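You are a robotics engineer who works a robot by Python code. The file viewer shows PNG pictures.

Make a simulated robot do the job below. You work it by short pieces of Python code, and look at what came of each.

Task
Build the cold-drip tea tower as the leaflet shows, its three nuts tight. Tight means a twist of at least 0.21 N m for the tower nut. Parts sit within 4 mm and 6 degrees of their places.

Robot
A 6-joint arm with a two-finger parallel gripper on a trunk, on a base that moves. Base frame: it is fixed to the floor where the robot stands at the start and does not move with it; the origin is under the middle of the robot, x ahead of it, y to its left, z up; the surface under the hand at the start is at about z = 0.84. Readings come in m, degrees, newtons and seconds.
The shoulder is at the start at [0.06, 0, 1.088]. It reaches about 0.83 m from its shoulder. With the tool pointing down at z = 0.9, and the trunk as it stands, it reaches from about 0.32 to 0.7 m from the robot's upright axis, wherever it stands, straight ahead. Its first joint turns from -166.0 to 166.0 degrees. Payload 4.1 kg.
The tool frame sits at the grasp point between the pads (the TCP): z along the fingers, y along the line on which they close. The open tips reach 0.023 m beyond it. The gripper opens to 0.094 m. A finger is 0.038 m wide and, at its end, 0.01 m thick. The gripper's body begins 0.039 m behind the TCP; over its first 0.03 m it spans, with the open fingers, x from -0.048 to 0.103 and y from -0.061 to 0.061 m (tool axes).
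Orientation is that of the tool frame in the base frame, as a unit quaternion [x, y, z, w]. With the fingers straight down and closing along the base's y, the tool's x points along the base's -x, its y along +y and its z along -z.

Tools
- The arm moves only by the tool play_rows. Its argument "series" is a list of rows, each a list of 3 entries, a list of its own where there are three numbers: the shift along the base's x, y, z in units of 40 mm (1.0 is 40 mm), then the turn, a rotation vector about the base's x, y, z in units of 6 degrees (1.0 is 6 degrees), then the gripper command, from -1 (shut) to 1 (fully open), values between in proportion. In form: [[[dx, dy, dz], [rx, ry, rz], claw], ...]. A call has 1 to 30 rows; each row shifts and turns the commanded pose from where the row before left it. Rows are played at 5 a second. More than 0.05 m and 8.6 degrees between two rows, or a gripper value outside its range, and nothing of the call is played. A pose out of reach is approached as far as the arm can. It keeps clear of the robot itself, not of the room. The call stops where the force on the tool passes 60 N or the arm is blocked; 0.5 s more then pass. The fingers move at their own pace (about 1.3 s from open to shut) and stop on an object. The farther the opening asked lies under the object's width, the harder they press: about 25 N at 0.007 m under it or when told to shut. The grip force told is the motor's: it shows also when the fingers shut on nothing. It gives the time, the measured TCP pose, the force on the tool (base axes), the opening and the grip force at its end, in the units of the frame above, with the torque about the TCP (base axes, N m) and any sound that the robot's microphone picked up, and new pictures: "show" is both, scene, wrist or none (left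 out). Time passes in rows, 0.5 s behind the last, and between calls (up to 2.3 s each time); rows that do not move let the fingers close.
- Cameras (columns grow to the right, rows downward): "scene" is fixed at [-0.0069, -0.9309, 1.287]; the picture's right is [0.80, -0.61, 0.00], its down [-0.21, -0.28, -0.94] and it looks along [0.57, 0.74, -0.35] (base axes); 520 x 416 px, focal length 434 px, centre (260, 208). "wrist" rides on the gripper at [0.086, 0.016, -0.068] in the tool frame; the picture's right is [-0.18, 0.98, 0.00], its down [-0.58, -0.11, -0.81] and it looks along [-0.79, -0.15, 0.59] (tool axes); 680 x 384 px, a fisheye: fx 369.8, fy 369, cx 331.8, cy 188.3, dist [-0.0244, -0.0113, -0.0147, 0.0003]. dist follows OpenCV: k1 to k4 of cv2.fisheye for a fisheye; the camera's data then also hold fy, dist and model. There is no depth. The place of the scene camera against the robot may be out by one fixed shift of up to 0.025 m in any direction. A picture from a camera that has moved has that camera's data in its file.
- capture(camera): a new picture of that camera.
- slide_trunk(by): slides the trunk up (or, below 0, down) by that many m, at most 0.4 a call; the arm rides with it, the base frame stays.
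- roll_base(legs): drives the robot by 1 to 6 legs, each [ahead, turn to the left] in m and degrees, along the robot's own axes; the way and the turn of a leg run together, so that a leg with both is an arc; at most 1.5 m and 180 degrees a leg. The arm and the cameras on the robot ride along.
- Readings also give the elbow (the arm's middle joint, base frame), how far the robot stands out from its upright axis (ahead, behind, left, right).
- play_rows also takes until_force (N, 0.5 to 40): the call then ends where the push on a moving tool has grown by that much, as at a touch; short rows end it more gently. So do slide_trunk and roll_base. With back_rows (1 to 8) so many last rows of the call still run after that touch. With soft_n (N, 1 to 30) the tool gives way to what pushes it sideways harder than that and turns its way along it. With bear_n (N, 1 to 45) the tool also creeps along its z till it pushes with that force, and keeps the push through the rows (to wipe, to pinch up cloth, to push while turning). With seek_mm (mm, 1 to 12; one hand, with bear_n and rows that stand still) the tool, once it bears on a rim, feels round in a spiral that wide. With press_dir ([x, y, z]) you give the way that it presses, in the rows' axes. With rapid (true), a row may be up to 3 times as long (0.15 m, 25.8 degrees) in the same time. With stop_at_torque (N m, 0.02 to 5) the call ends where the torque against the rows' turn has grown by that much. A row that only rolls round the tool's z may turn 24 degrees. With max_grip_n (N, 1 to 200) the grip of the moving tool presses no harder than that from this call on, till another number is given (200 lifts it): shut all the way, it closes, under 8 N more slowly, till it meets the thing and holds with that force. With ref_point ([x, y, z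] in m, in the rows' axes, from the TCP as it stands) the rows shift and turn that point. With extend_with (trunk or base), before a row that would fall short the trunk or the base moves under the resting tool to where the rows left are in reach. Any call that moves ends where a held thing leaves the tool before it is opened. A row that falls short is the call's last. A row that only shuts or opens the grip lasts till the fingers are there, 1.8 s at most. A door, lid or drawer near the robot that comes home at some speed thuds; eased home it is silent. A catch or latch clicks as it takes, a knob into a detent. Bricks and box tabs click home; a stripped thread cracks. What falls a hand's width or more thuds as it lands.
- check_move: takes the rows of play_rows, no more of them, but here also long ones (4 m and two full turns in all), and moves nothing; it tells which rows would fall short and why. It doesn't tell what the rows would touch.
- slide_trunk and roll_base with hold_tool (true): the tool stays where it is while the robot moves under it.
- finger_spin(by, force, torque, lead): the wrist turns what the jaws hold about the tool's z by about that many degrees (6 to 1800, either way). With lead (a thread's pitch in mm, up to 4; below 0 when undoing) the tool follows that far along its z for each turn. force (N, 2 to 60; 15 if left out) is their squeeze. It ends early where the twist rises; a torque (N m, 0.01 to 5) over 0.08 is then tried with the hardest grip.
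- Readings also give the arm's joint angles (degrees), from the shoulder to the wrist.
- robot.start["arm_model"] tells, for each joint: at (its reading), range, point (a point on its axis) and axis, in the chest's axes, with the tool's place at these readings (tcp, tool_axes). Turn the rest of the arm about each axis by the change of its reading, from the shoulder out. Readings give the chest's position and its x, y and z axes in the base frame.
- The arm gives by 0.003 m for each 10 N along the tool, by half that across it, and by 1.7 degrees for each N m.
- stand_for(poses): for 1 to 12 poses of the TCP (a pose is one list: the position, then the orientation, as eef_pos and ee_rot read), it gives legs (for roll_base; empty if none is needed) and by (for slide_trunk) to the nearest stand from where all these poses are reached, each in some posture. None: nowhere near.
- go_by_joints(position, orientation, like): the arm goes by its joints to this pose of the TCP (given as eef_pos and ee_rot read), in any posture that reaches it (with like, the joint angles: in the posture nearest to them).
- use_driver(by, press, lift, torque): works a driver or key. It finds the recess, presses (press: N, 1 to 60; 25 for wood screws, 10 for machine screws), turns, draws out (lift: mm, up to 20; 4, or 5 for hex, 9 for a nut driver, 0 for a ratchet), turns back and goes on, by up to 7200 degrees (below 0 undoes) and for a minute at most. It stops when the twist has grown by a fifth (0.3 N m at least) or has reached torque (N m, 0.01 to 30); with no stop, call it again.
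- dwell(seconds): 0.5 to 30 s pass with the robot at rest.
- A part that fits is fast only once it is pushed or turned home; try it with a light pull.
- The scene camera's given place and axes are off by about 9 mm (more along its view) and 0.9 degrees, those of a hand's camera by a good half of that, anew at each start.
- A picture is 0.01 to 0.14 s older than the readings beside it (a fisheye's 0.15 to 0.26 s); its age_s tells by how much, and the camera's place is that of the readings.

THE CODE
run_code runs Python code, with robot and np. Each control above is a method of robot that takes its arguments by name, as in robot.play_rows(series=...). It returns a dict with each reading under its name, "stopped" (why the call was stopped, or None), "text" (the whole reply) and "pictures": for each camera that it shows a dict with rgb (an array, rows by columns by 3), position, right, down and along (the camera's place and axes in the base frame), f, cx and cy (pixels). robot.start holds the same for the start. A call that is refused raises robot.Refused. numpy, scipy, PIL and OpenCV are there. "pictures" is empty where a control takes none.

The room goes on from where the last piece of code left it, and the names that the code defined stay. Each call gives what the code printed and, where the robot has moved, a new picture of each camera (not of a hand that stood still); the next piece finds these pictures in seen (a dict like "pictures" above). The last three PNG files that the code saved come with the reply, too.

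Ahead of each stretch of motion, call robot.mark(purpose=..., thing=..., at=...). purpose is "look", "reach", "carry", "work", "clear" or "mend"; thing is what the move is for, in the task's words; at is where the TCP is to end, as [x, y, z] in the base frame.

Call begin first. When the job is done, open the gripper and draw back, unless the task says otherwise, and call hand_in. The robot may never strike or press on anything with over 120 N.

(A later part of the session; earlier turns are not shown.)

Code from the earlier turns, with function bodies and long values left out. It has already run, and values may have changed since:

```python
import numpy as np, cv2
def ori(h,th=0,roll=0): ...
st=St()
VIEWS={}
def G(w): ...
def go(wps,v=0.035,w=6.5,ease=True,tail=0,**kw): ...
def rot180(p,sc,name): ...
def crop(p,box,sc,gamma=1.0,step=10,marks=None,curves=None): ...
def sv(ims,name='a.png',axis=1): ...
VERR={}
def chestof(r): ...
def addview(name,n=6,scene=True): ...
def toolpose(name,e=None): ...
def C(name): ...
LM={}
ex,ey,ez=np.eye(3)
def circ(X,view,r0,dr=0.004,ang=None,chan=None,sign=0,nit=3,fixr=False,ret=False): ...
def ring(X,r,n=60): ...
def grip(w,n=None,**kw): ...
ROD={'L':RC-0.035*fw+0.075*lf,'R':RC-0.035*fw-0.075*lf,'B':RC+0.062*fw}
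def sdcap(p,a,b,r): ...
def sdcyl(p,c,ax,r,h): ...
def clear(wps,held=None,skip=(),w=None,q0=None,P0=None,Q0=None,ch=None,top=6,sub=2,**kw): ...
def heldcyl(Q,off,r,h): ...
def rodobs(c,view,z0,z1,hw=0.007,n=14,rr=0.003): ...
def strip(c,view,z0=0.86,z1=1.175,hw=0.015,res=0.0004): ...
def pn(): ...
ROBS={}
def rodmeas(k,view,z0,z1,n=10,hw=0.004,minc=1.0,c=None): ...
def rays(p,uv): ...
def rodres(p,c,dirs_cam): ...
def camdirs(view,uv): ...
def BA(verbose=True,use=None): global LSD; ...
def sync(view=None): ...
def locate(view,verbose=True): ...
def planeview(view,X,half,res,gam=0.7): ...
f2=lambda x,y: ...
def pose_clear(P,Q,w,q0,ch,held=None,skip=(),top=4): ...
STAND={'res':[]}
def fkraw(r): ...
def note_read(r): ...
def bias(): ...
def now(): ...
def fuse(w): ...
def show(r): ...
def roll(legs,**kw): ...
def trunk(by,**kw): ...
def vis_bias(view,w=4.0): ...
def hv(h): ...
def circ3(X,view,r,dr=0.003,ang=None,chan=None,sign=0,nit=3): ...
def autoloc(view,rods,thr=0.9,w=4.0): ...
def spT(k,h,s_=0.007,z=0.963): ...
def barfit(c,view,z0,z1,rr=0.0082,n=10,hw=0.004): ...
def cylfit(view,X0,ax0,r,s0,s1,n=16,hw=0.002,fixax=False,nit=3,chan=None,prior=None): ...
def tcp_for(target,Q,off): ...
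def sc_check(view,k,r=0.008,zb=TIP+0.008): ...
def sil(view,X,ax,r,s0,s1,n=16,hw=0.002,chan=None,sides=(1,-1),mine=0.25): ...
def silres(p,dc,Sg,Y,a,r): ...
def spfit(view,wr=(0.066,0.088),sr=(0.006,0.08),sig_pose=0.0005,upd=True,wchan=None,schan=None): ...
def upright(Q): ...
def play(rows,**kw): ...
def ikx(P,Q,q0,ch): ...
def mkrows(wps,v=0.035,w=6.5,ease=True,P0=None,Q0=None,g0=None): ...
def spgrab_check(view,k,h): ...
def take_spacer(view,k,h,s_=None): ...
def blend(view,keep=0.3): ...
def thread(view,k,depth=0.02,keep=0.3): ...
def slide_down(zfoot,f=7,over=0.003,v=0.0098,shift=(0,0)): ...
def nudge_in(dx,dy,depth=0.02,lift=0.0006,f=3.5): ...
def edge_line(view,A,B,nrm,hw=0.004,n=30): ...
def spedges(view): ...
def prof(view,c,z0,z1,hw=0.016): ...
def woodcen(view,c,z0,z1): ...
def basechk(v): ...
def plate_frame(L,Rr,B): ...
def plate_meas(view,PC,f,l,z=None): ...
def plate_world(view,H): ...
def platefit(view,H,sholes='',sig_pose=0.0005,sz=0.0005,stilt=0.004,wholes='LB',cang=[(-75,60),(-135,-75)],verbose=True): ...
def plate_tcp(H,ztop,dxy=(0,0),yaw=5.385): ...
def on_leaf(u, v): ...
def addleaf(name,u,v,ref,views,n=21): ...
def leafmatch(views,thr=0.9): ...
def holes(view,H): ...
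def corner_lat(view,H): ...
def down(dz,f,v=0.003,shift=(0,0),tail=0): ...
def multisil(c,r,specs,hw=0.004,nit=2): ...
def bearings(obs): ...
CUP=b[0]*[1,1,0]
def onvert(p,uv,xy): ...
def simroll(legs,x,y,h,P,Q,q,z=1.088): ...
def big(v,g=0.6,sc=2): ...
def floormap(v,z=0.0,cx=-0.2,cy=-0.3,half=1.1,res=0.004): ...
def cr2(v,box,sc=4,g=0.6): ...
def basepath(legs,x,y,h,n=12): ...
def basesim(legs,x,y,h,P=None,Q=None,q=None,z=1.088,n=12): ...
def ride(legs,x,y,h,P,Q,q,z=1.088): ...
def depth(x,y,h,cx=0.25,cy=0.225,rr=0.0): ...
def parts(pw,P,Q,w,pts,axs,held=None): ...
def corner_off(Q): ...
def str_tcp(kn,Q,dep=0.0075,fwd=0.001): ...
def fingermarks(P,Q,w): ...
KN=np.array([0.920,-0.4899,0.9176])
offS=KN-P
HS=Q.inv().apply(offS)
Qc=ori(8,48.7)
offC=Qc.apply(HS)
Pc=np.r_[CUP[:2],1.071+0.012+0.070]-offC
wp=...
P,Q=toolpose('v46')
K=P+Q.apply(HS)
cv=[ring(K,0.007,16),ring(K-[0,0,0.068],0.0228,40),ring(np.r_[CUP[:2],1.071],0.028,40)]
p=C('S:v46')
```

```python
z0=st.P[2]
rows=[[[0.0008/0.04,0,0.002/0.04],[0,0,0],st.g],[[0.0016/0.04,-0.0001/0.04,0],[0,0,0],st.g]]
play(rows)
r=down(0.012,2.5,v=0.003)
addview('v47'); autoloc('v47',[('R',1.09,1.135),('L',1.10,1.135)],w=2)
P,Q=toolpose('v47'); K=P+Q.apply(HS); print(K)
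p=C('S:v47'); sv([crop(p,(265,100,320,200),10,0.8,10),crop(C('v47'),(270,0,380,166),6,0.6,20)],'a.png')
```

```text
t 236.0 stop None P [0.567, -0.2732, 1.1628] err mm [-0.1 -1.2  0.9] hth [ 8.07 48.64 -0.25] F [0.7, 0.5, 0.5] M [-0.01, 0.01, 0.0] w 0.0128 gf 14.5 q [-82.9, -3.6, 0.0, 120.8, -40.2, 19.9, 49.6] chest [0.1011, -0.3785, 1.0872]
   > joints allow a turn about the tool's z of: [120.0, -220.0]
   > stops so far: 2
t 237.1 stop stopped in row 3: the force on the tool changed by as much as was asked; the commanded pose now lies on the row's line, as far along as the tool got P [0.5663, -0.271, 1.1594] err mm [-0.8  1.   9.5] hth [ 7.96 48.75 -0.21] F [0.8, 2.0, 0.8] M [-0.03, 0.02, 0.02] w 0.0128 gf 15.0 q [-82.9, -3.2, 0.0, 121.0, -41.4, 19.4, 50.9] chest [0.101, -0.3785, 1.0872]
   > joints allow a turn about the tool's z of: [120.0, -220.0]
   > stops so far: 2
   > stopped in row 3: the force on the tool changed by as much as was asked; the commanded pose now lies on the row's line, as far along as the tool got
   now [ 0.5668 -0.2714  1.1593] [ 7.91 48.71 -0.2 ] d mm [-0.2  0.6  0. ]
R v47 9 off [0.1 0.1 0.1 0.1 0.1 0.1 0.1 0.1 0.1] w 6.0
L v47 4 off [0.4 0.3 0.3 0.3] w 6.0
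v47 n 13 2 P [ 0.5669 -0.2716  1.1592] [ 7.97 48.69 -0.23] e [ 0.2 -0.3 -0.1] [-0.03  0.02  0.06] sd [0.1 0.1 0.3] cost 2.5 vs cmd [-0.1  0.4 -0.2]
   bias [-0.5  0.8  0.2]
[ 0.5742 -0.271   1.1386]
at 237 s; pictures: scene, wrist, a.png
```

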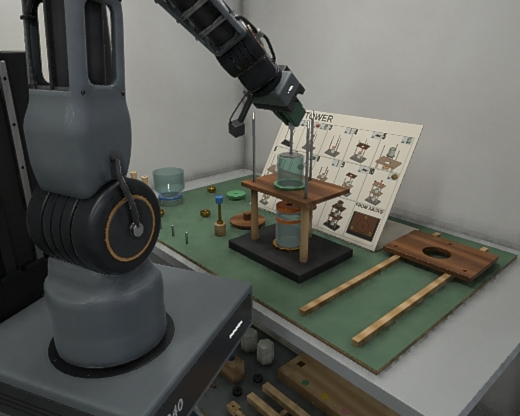

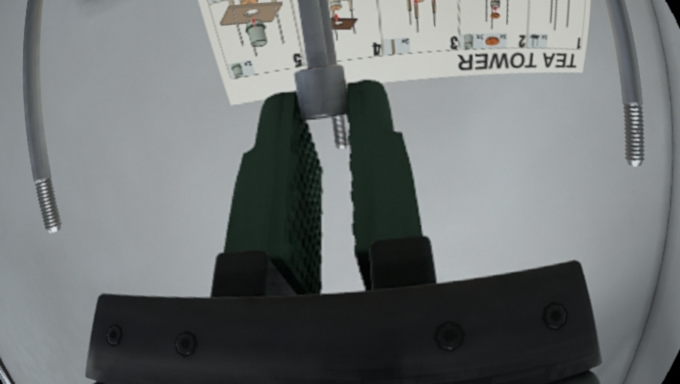

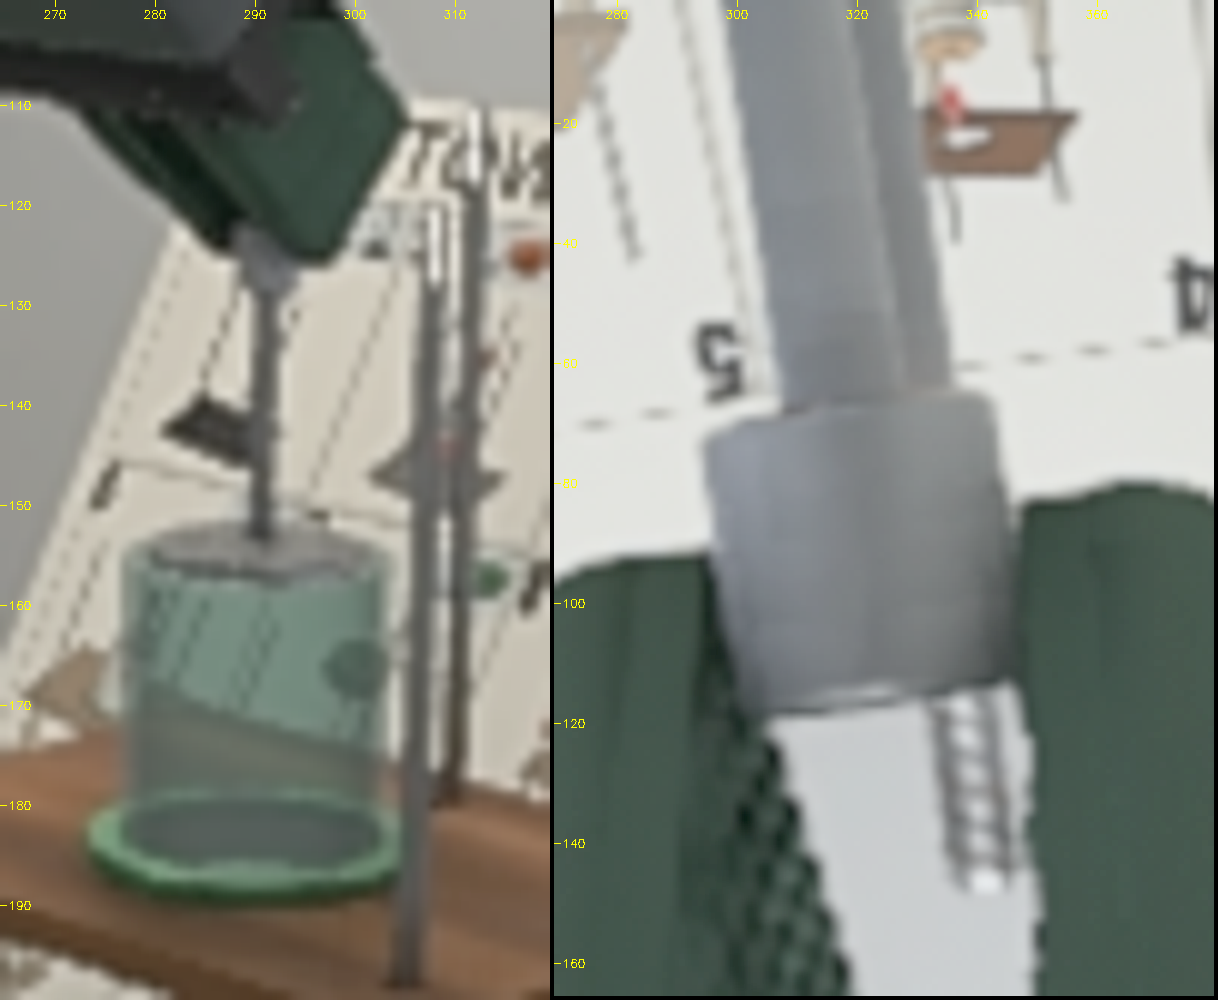

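```python
addview('v47b',n=16); VERR['v47b']=VERR['v47']+np.r_[VIEWS['v47']['Pf']-VIEWS['v47b']['Pf'],0,0,0]
for v in ('v41',):
    print(v,circ(np.r_[CUP[:2],1.071],v,0.028,0.003), circ(np.r_[CUP[:2],1.0115],v,0.0325,0.002))
cup=multisil(CUP,0.028,[('v41',1.025,1.065,(1,-1)),('S:v41',1.02,1.06,(1,-1)),('S:v47b',1.02,1.06,(1,-1)),('v39',1.02,1.06,(1,-1))][:3],hw=0.002)
sv([crop(C('v41'),(510,15,650,165),7,0.8,20,curves=[ring(np.r_[CUP[:2],1.071],0.028,60),ring(np.r_[CUP[:2],1.071],0.025,60)]),crop(C('v41'),(510,15,650,165),7,0.8,20)],'a.png')
sv([crop(C('S:v47b'),(270,115,312,165),20,0.9,5),crop(C('S:v42'),(270,115,312,165),20,0.9,5)],'b.png')
sv([big('v40',0.8),big('v39',0.8)],'c.png',0)
r=robot.dwell(seconds=0.5) if False else None
```

```text
v41 (array([ 0.5688, -0.2711,  1.071 ]), np.float64(0.028778043595966286), 0.59, 74) (array([ 0.5705, -0.2702,  1.0115]), np.float64(0.03489170248316485), 0.22, 62)
[ 0.5682 -0.273   0.    ] 0.0272 [('v41', 20, 0.13, 0.26), ('S:v41', 17, -0.19, -0.13), ('S:v47b', 20, -0.25, 0.11)]
at 237 s; pictures: a.png, b.png, c.png
```

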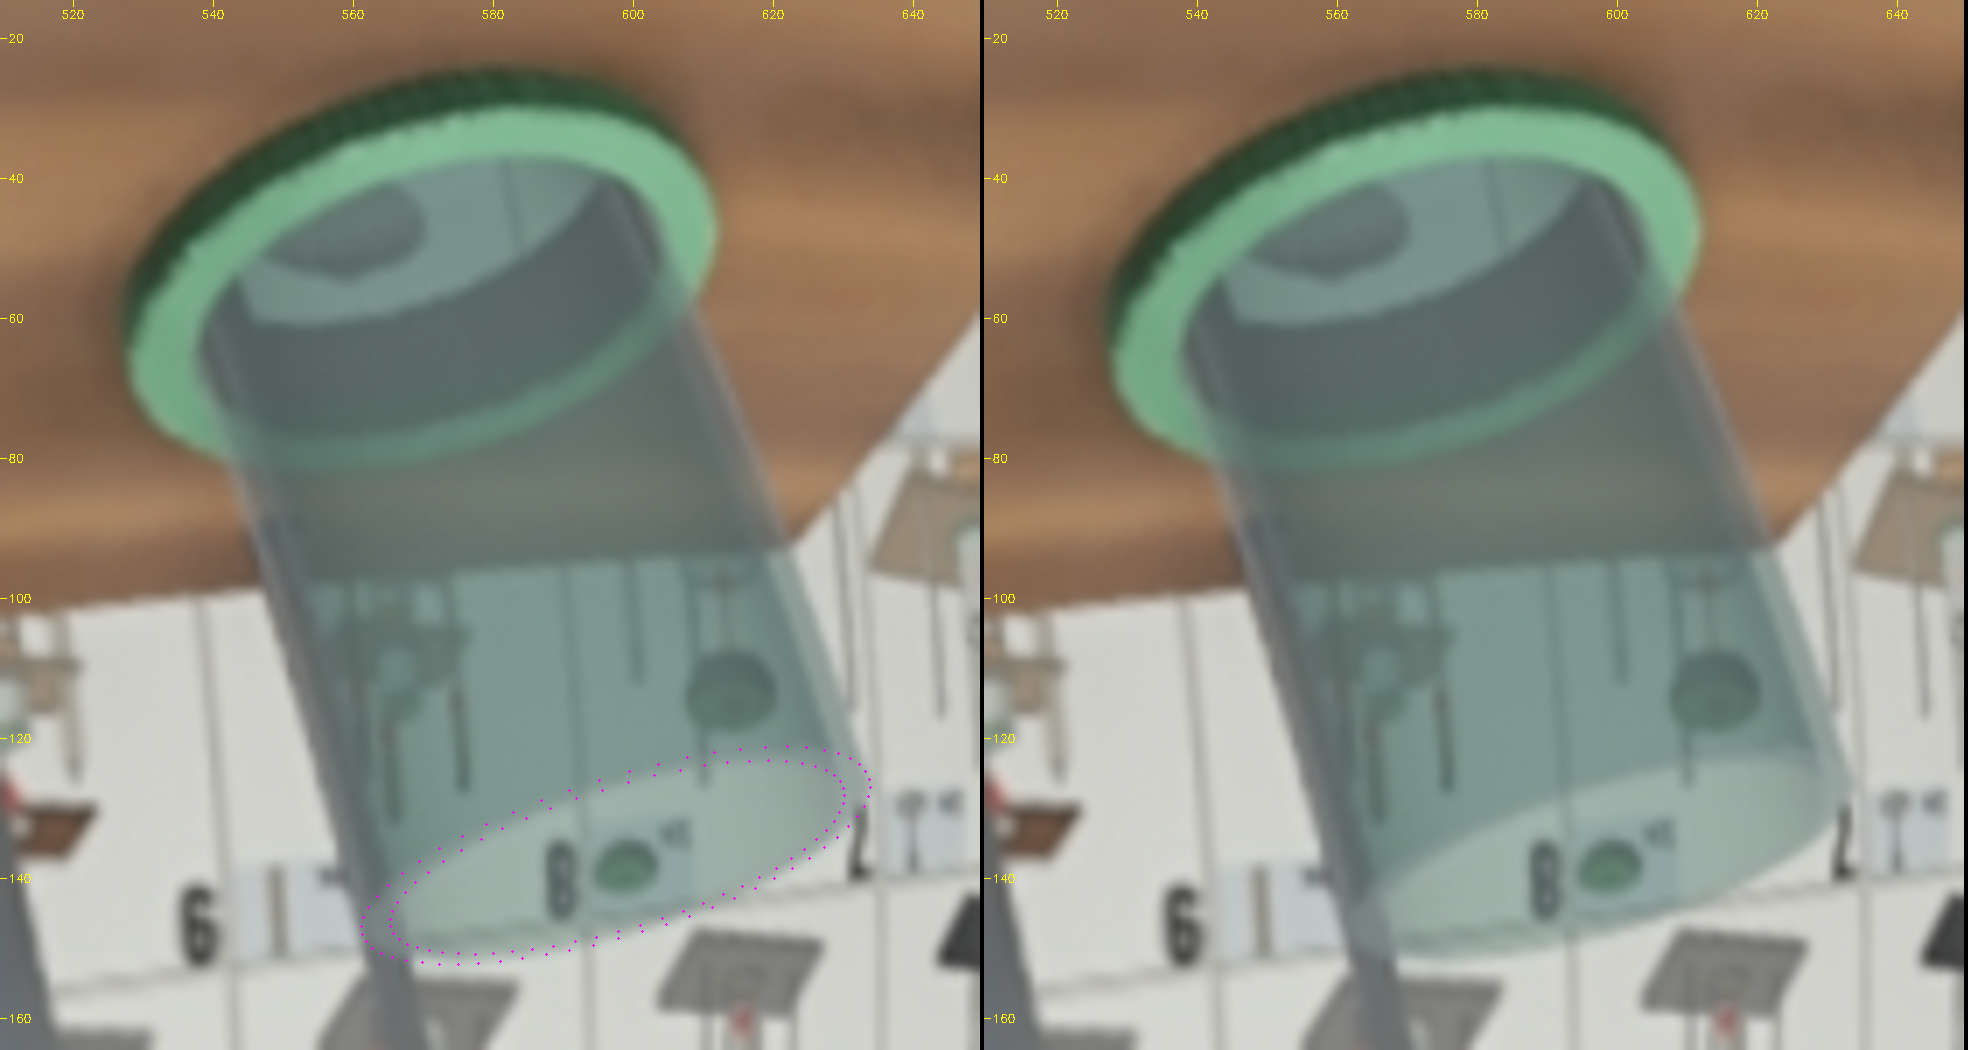

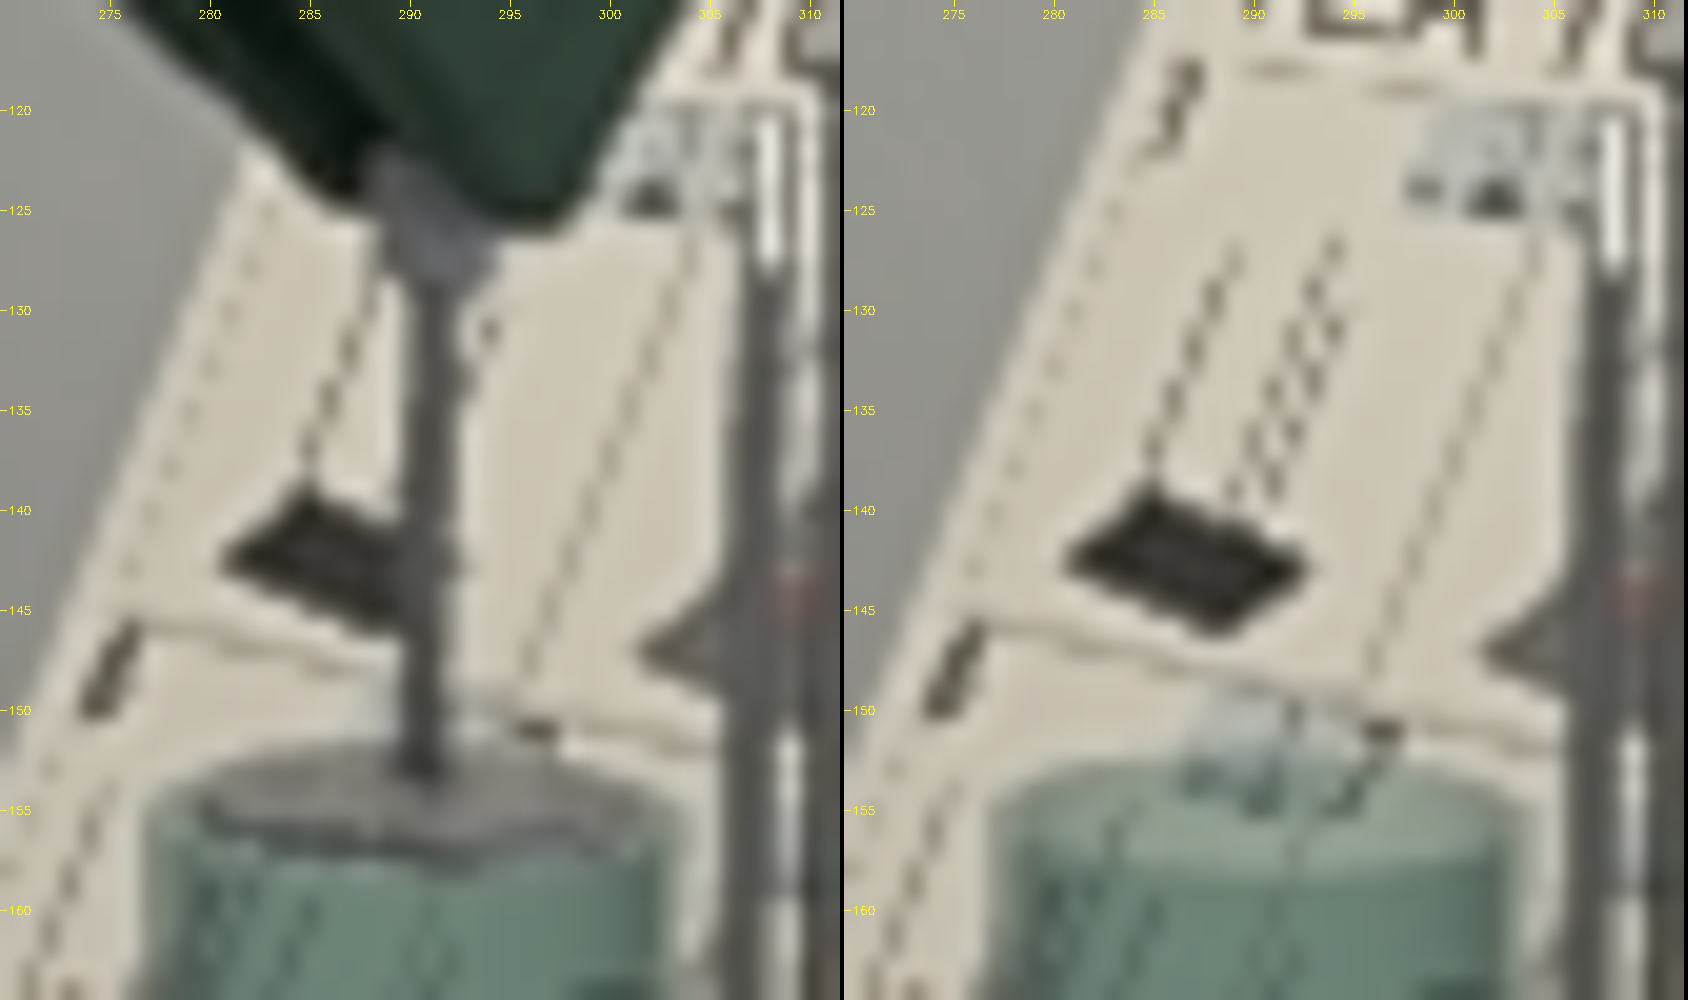

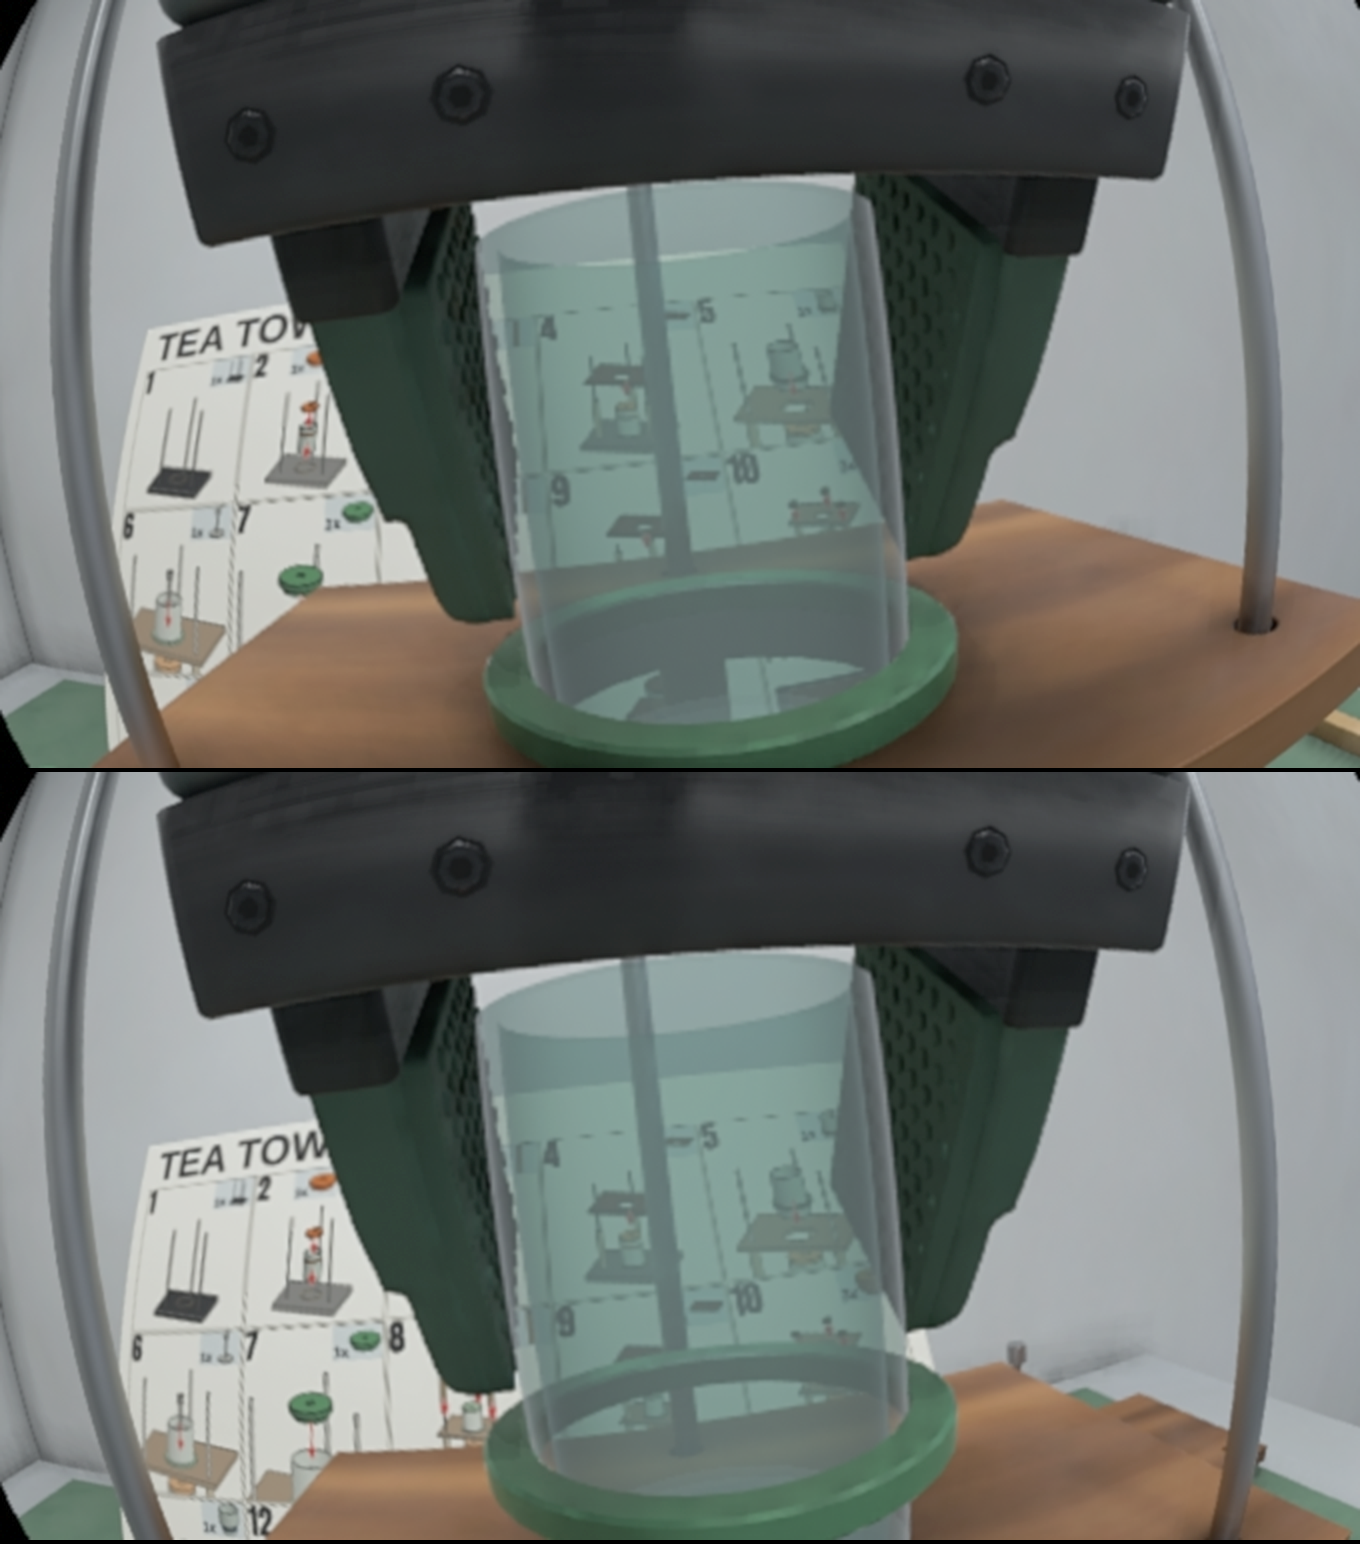

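```python
P,Q=toolpose('v47'); Pg_,Qg_=toolpose('g_str')
axh=Qg_.inv().apply(ez); K=P+Q.apply(HS); D=K-Q.apply(axh)*0.067; print('nominal knob, disc',K,D)
o,nrm=rodobs(D,'S:v47b',1.078,1.118,0.004,9); print(np.round(o[:,0],3),np.round(o[:,1]*1000,1),nrm)
o2,nrm=rodobs(ROD['R'],'S:v47b',1.03,1.118,0.004,9); print('rodR',np.round(o2[:,1]*1000,1))
o2,nrm2=rodobs(ROD['L'],'S:v47b',1.03,1.118,0.004,9); print('rodL',np.round(o2[:,1]*1000,1))
for v in ('S:v42','S:v47b','S:v45'):
    uv,sg=sil(v,np.r_[CUP[:2],0],ez,0.0278,1.03,1.065,12,hw=0.002,sides=(1,-1)); rs=silres(C(v),camdirs(v,uv),sg,np.r_[CUP[:2],0],ez,0.0278); print(v,np.round(np.median(rs[sg>0]),2),np.round(np.median(rs[sg<0]),2))
for v in ('v40',):
    print(circ(np.r_[CUP[:2],1.0115],v,0.035,0.002), circ(np.r_[CUP[:2],1.071],v,0.028,0.002))
```

```text
nominal knob, disc [ 0.5742 -0.271   1.1386] [ 0.5743 -0.2712  1.0716]
[1.078 1.083 1.088 1.093 1.098 1.103 1.108 1.113 1.118] [3.  2.9 2.8 3.4 2.7 2.8 2.7 2.1 2.5] [-0.7558  0.6548  0.    ]
rodR [ 0.4  4.3 -1.6 -0.1 -2.2 -2.2 -1.9 -1.  -0.2]
rodL [-0.2 -0.3  0.1 -0.3 -0.6 -0.6 -0.5 -0.2 -0.2]
S:v42 -0.56 0.68
S:v47b -0.31 0.65
S:v45 -0.55 0.68
(array([ 0.57  , -0.2705,  1.0115]), np.float64(0.034782500821736916), 0.09, 62) (array([ 0.5684, -0.2705,  1.071 ]), np.float64(0.02718346280158259), 0.66, 75)
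at 237 s; pictures: none, as the robot has not moved
```

```python
CUP=np.array([0.5702,-0.2704,0])
rows=[[[0.0008/0.04,0.0011/0.04,0.0012/0.04],[0,0,0],st.g],[[0,0,0],[0,0,0],st.g]]
play(rows)
r=down(0.012,2.5,v=0.003)
addview('v48'); autoloc('v48',[('R',1.09,1.135),('L',1.10,1.135)],w=2)
P,Q=toolpose('v48'); K=P+Q.apply(HS); D=K-Q.apply(axh)*0.067; print(K,D)
o,nrm=rodobs(D,'S:v48',1.078,1.11,0.004,9); print(np.round(o[:,1]*1000,1))
p=C('S:v48'); sv([crop(p,(265,100,320,200),10,0.8,10),crop(C('v48'),(270,0,380,166),6,0.6,20)],'a.png')
```

```text
t 237.5 stop None P [0.5677, -0.2704, 1.1616] err mm [-0.2  0.5  1.1] hth [ 7.81 48.64 -0.26] F [-0.3, -0.6, -0.9] M [-0.02, 0.02, 0.0] w 0.0128 gf 14.6 q [-83.0, -3.1, 0.0, 120.7, -41.2, 19.6, 50.7] chest [0.101, -0.3785, 1.0872]
   > joints allow a turn about the tool's z of: [120.0, -220.0]
   > stops so far: 2
t 238.8 stop None P [0.566, -0.2712, 1.1498] err mm [-1.9 -0.3  1.3] hth [ 7.81 48.64 -0.26] F [0.0, 0.9, -0.2] M [0.01, 0.03, 0.01] w 0.0128 gf 14.2 q [-83.1, -2.3, 0.0, 121.9, -45.3, 18.2, 55.0] chest [0.101, -0.3786, 1.0872]
   > joints allow a turn about the tool's z of: [120.0, -230.0]
   > stops so far: 2
   now [ 0.5669 -0.2704  1.1493] [ 7.88 48.66 -0.27] d mm [-0.9  0.5  0.8]
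R v48 10 off [-1.  -1.  -1.1 -1.2 -1.2 -1.1 -1.1 -1.1 -1.1 -1.2] w 5.8
L v48 7 off [ 0.  -0.1 -0.1 -0.1 -0.1 -0.1 -0.1] w 6.0
v48 n 15 2 P [ 0.5675 -0.2694  1.1493] [ 7.99 48.65 -0.3 ] e [0.7 0.8 0. ] [-0.03  0.01  0.11] sd [0.1 0.1 0.3] cost 5.3 vs cmd [-0.3  1.5  0.7]
   bias [-0.5  0.8  0.2]
[ 0.5748 -0.2689  1.1287] [ 0.5748 -0.2692  1.0617]
[2.4 2.4 2.5 2.3 2.5 0.6 2.5 2.1 2. ]
at 239 s; pictures: scene, wrist, a.png
```

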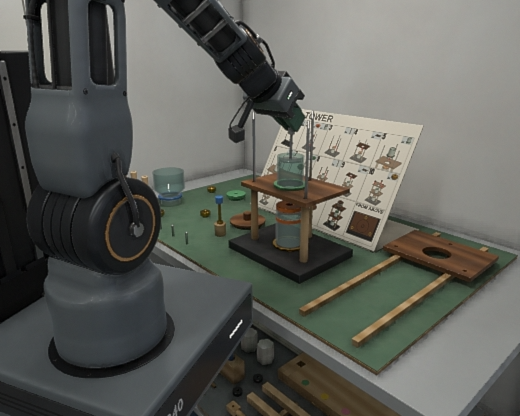

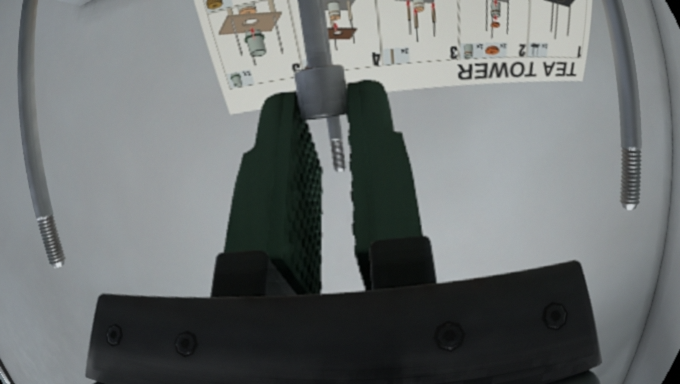

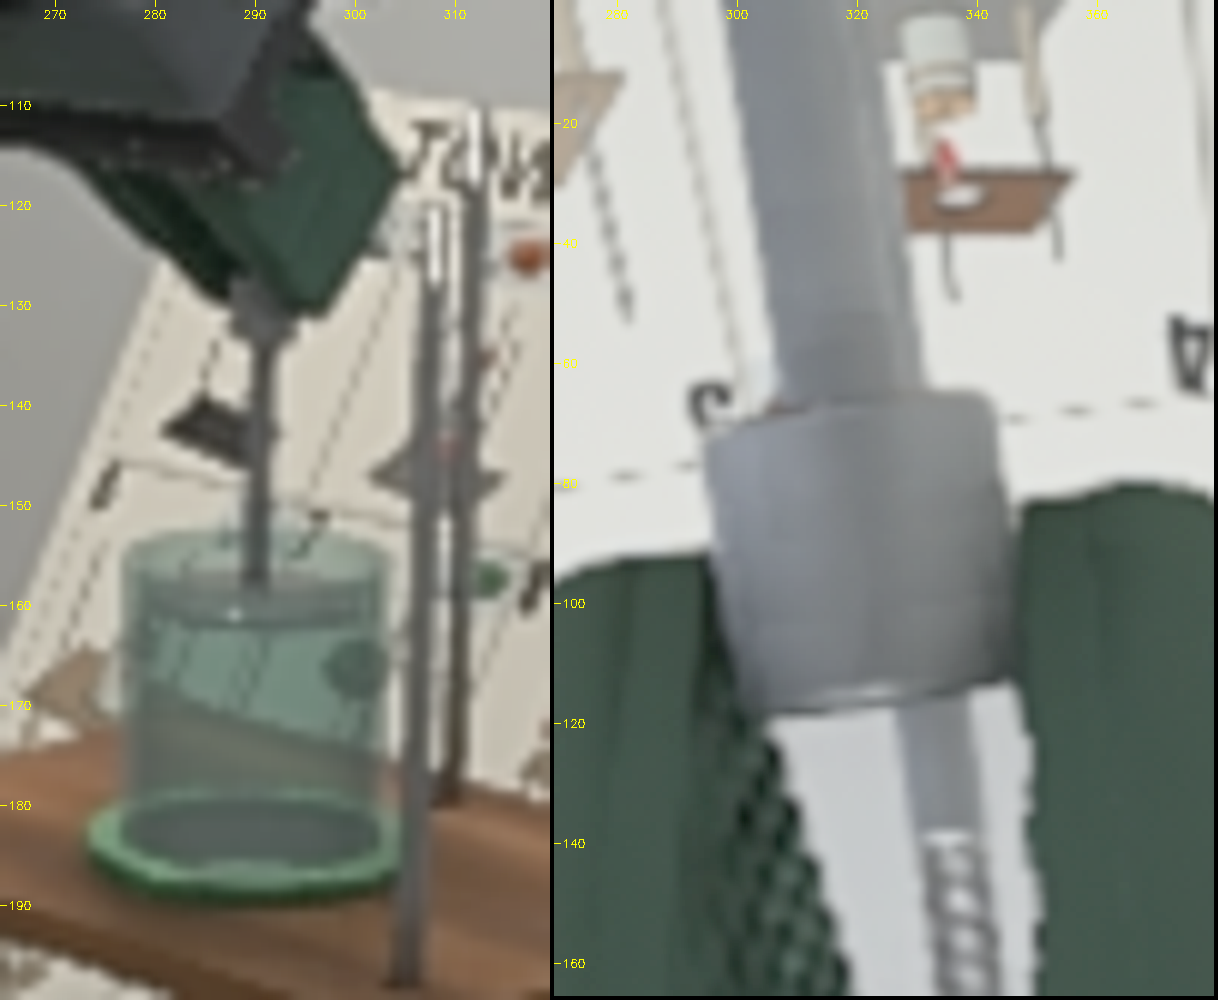

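```python
r=down(0.0593,3.0,v=0.005,shift=(-0.0002,-0.0005))
addview('v49'); autoloc('v49',[('R',1.03,1.12),('L',1.05,1.12)],w=2)
P,Q=toolpose('v49'); print(P+corner_off(Q))
rot180(C('v49'),2,'a.png'); sv([crop(C('S:v49'),(260,120,325,210),10,0.8,10)],'b.png')
```

```text
t 241.6 stop None P [0.5668, -0.2721, 1.0893] err mm [-0.9 -0.7  0.1] hth [ 7.81 48.64 -0.26] F [0.3, 0.1, -0.9] M [0.04, 0.01, 0.0] w 0.0128 gf 14.1 q [-82.9, 3.4, 0.0, 127.0, -80.0, 12.9, 90.9] chest [0.1011, -0.3785, 1.0872]
   > joints allow a turn about the tool's z of: [80.0, -260.0]
   > stops so far: 2
   now [ 0.5676 -0.2714  1.0893] [ 7.83 48.62 -0.24] d mm [-0.1  0.   0. ]
R v49 9 off [-0.2 -0.3 -0.3 -0.3 -0.3 -0.3 -0.3 -0.4 -0.1] w 6.0
L v49 10 off [0.3 0.4 0.4 0.4 0.4 0.4 0.4 0.4 0.4 0.4] w 5.8
v49 n 18 2 P [ 0.5681 -0.2714  1.0912] [ 7.97 48.68 -0.23] e [ 0.4 -0.2  2. ] [ 0.02 -0.05  0.14] sd [0.1 0.1 0.3] cost 8.7 vs cmd [ 0.4 -0.   2. ]
   bias [-0.5  0.8  0.3]
[ 0.5728 -0.2709  1.0618]
at 242 s; pictures: scene, wrist, a.png, b.png
```

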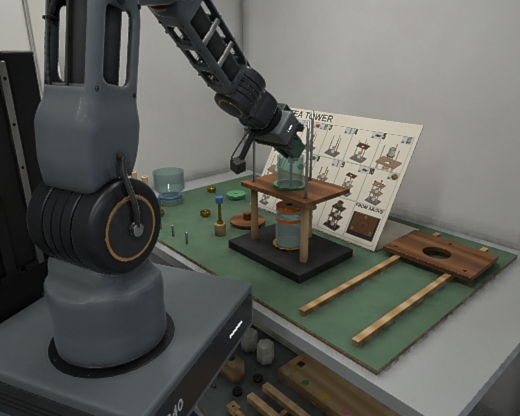

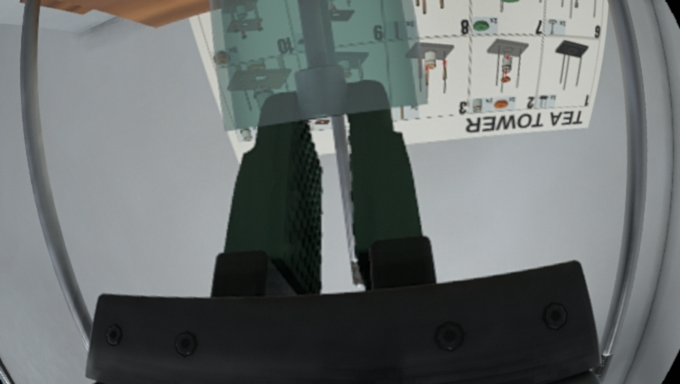

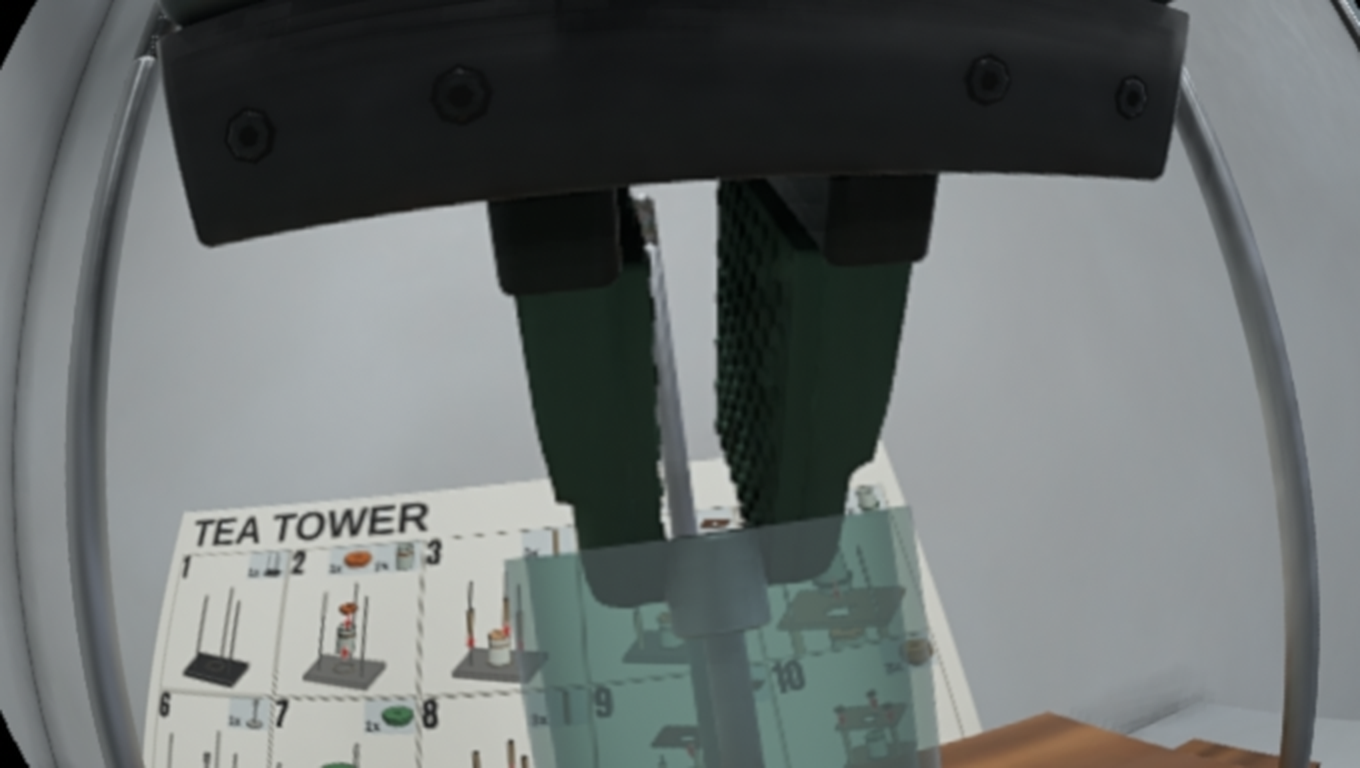

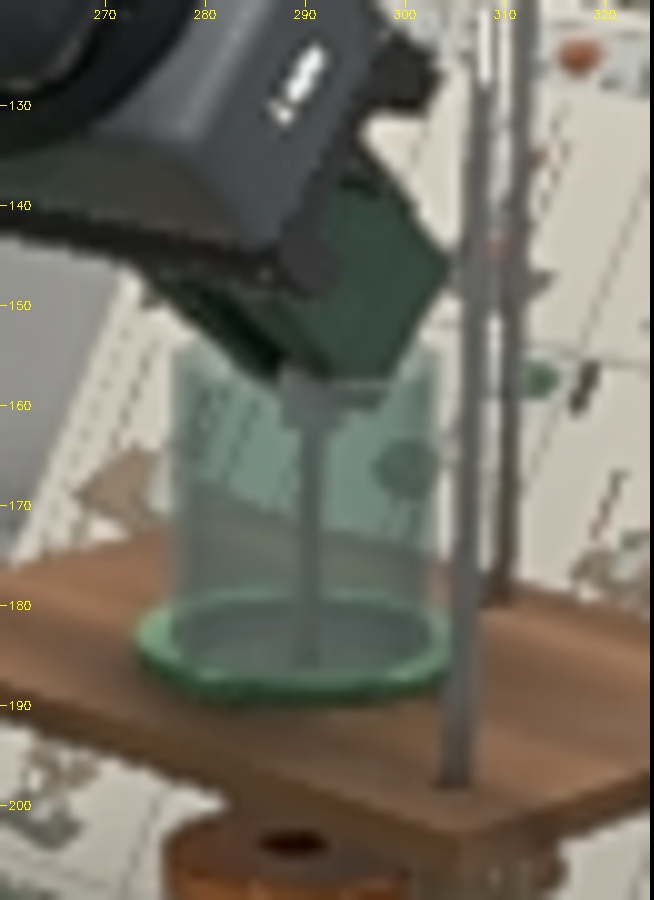

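```python
r=down(0.003,3.0,v=0.003,shift=(-0.0003,0.0002))
robot.mark(purpose='clear',thing='strainer',at=[0.56,-0.27,1.12])
r=grip(0.017)
addview('v50'); autoloc('v50',[('R',1.03,1.12),('L',1.05,1.12)],w=2)
rot180(C('v50'),2,'a.png'); sv([crop(C('S:v50'),(260,120,325,210),10,0.8,10)],'b.png')
```

```text
t 242.2 stop None P [0.5678, -0.271, 1.0871] err mm [0.4 0.2 0.9] hth [ 7.92 48.64 -0.31] F [0.0, 1.1, 0.5] M [-0.02, 0.0, -0.02] w 0.0128 gf 14.4 q [-83.1, 3.7, 0.0, 127.2, -82.4, 12.9, 93.4] chest [0.101, -0.3785, 1.0872]
   > joints allow a turn about the tool's z of: [80.0, -270.0]
   > stops so far: 2
   now [ 0.5674 -0.2702  1.0869] [ 7.94 48.65 -0.27] d mm [0.1 1.  0.6]
t 243.0 stop None P [0.5677, -0.2709, 1.087] err mm [0.3 0.3 0.8] hth [ 7.81 48.64 -0.26] F [-0.5, 0.0, 0.9] M [0.02, 0.01, 0.0] w 0.0169 gf 0.3 q [-83.1, 3.7, 0.0, 127.2, -82.1, 12.9, 93.2] chest [0.1009, -0.3786, 1.0872]
   > mean force: [-0.01, 0.13, 0.76]
   > joints allow a turn about the tool's z of: [80.0, -270.0]
   > stops so far: 2
R v50 9 off [-0.2 -0.2 -0.2 -0.3 -0.3 -0.3 -0.3 -0.3  0. ] w 6.0
L v50 10 off [0.4 0.5 0.5 0.5 0.5 0.5 0.5 0.5 0.5 0.5] w 6.0
v50 n 17 2 P [ 0.5674 -0.2703  1.0869] [ 8.   48.62 -0.19] e [ 0.5 -0.3  0.2] [0.03 0.   0.15] sd [0.1 0.1 0.3] cost 5.3 vs cmd [0.  0.9 0.6]
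   bias [-0.6  0.8  0.3]
at 243 s; pictures: scene, wrist, a.png, b.png
```

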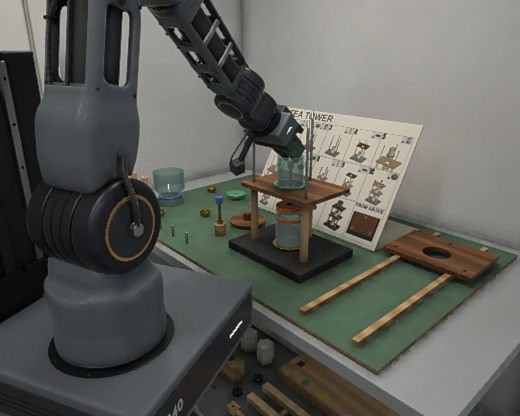

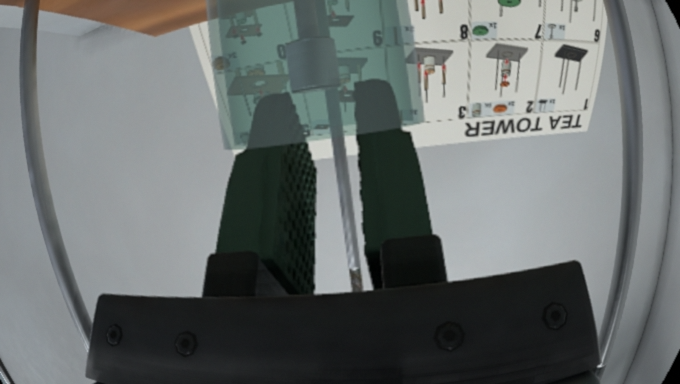

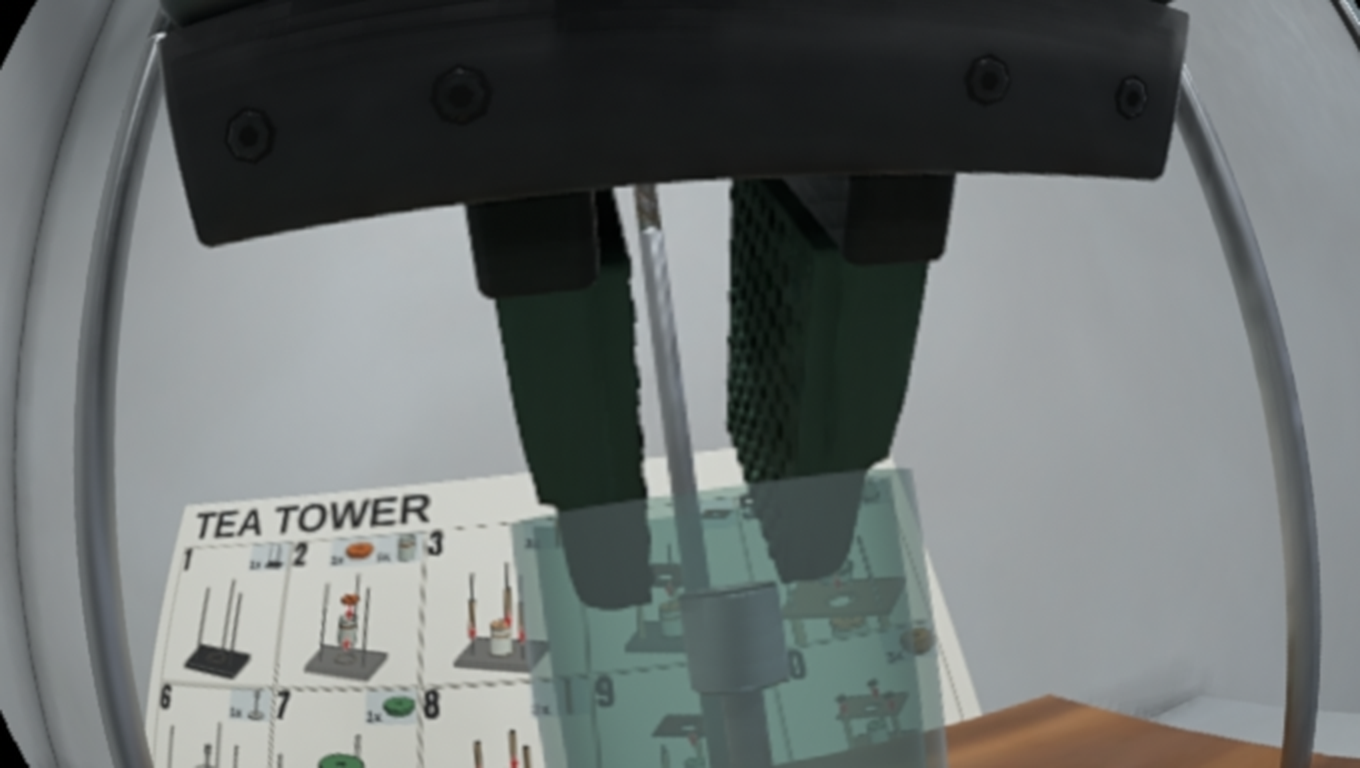

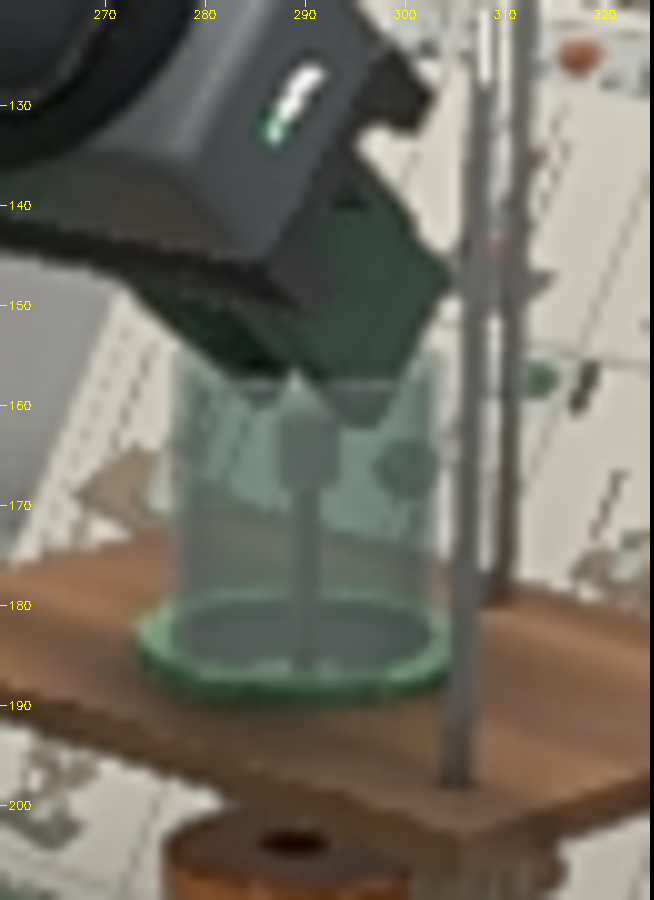

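```python
GL=LM['green']; print(GL)
wp=[(st.P+[-0.001,0,0.028],None,G(0.017)),((0.545,-0.262,1.195),ori(16,36),G(0.04)),((0.525,-0.16,1.205),ori(28,27),G(0.06)),((0.555,-0.03,1.08),ori(38,22),G(0.078))]
q=clear(wp,top=8)
c,h=chestof(st.r)
legs=[[-0.09,13],[0,27],[0.092,23.5]]
bp=basepath(legs,c[0],c[1],h,6); print(np.round(bp[-1][1:],3),np.round([depth(*b[1:]) for b in bp],3))
for b in bp[2::3]: q=pose_clear(wp[-1][0],wp[-1][1],0.078,q,(np.array([b[1],b[2],1.087]),b[3]),top=3)
chB=(np.array([bp[-1][1],bp[-1][2],1.087]),bp[-1][3])
for hd in (20,30,40,50,60):
    pose_clear(GL+0.0037*hv(hd)+[0,0,0.020],ori(hd,25),0.078,q,chB,skip=('glid',),top=5)
```

```text
[0.6824 0.1078 0.8663]
16 rows; ik err 0 q end [-102.3   30.6    0.    81.6   -3.2   46.     7.9] max dq [ 4.8  5.2  0.   5.7 37.5 10.9 40.4] min [-102.3   -4.9    0.    81.6  -83.    12.6    7.9] max [-82.1  30.6   0.  127.4  -3.2  52.6  94.1]
   [('fing', 'cup', -8, 0), ('fing', 'rodL', 16, 6), ('body', 'rodR', 27, 0), ('body', 'rodL', 30, 2), ('body', 'cup', 30, 0), ('rail', 'cup', 31, 0), ('fing', 'rodB', 33, 0), ('fing', 'rodR', 43, 3)]
[ 0.136 -0.318  5.297] [0.375 0.372 0.368 0.362 0.356 0.349 0.352 0.353 0.351 0.348 0.343 0.335 0.342 0.347 0.351 0.354 0.355 0.356]
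[ 0.555 -0.03   1.08 ] [38. 22.] [-90.9  28.3   0.   85.1  -0.6  44.6   1.5] 0.0 wrist [ 0.5  -0.07  1.24] [(90, 'wrist', 'rodL'), (92, 'body', 'rodL'), (104, 'flange', 'rodL')]
[ 0.555 -0.03   1.08 ] [38. 22.] [-79.2  27.8   0.   85.9   2.1  44.4  -5.3] 0.0 wrist [ 0.5  -0.07  1.24] [(91, 'wrist', 'rodL'), (92, 'body', 'rodL'), (104, 'flange', 'rodL')]
[ 0.555 -0.03   1.08 ] [38. 22.] [-65.2  25.4   0.   89.6   2.5  43.1  -6. ] 0.0 wrist [ 0.5  -0.07  1.24] [(92, 'body', 'rodL'), (92, 'wrist', 'rodL'), (104, 'flange', 'rodL')]
[ 0.555 -0.03   1.08 ] [38. 22.] [-50.8  23.3   0.   92.7   3.   42.1  -7.3] 0.0 wrist [ 0.5  -0.07  1.24] [(92, 'body', 'rodL'), (92, 'wrist', 'rodL'), (104, 'flange', 'rodL')]
[ 0.555 -0.03   1.08 ] [38. 22.] [-42.2  16.4   0.  102.7   1.4  38.9  -3.2] 0.0 wrist [ 0.5  -0.07  1.24] [(91, 'wrist', 'rodL'), (92, 'body', 'rodL'), (104, 'flange', 'rodL')]
[ 0.555 -0.03   1.08 ] [38. 22.] [-33.    9.1   0.  112.5  -0.2  36.4   0.4] 0.0 wrist [ 0.5  -0.07  1.24] [(90, 'wrist', 'rodL'), (92, 'body', 'rodL'), (104, 'flange', 'rodL')]
[0.686 0.109 0.886] [20. 25.] [-38.1  58.6   0.   68.  -18.7  31.6  37.4] 0.0 wrist [0.62 0.08 1.05] [(20, 'fing', 'leaflet'), (31, 'fing', 'nut2'), (31, 'rail', 'leaflet'), (40, 'body', 'leaflet'), (41, 'cam', 'nut1')]
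[0.686 0.11  0.886] [30. 25.] [-36.9  57.9   0.   69.4 -10.7  28.6  20.5] 0.0 wrist [0.62 0.07 1.05] [(20, 'fing', 'leaflet'), (29, 'fing', 'nut2'), (29, 'rail', 'leaflet'), (37, 'cam', 'nut1'), (40, 'body', 'leaflet')]
[0.685 0.11  0.886] [40. 25.] [-35.7  57.6   0.   69.9  -0.9  27.4   1.6] 0.0 wrist [0.63 0.06 1.05] [(19, 'fing', 'leaflet'), (25, 'rail', 'leaflet'), (26, 'fing', 'nut2'), (35, 'body', 'leaflet'), (39, 'cam', 'nut1')]
[0.685 0.111 0.886] [50. 25.] [-34.4  57.8   0.   69.6   9.2  28.3 -17.4] 0.0 wrist [0.64 0.05 1.05] [(19, 'fing', 'leaflet'), (20, 'rail', 'leaflet'), (26, 'fing', 'nut2'), (28, 'body', 'leaflet'), (40, 'cam', 'wlid')]
[0.684 0.111 0.886] [60. 25.] [-33.2  58.5   0.   68.3  17.5  31.  -34.8] 0.0 wrist [0.65 0.05 1.05] [(19, 'fing', 'leaflet'), (19, 'rail', 'leaflet'), (22, 'body', 'leaflet'), (28, 'cam', 'wlid'), (30, 'fing', 'nut2')]
at 243 s; pictures: none, as the robot has not moved
```

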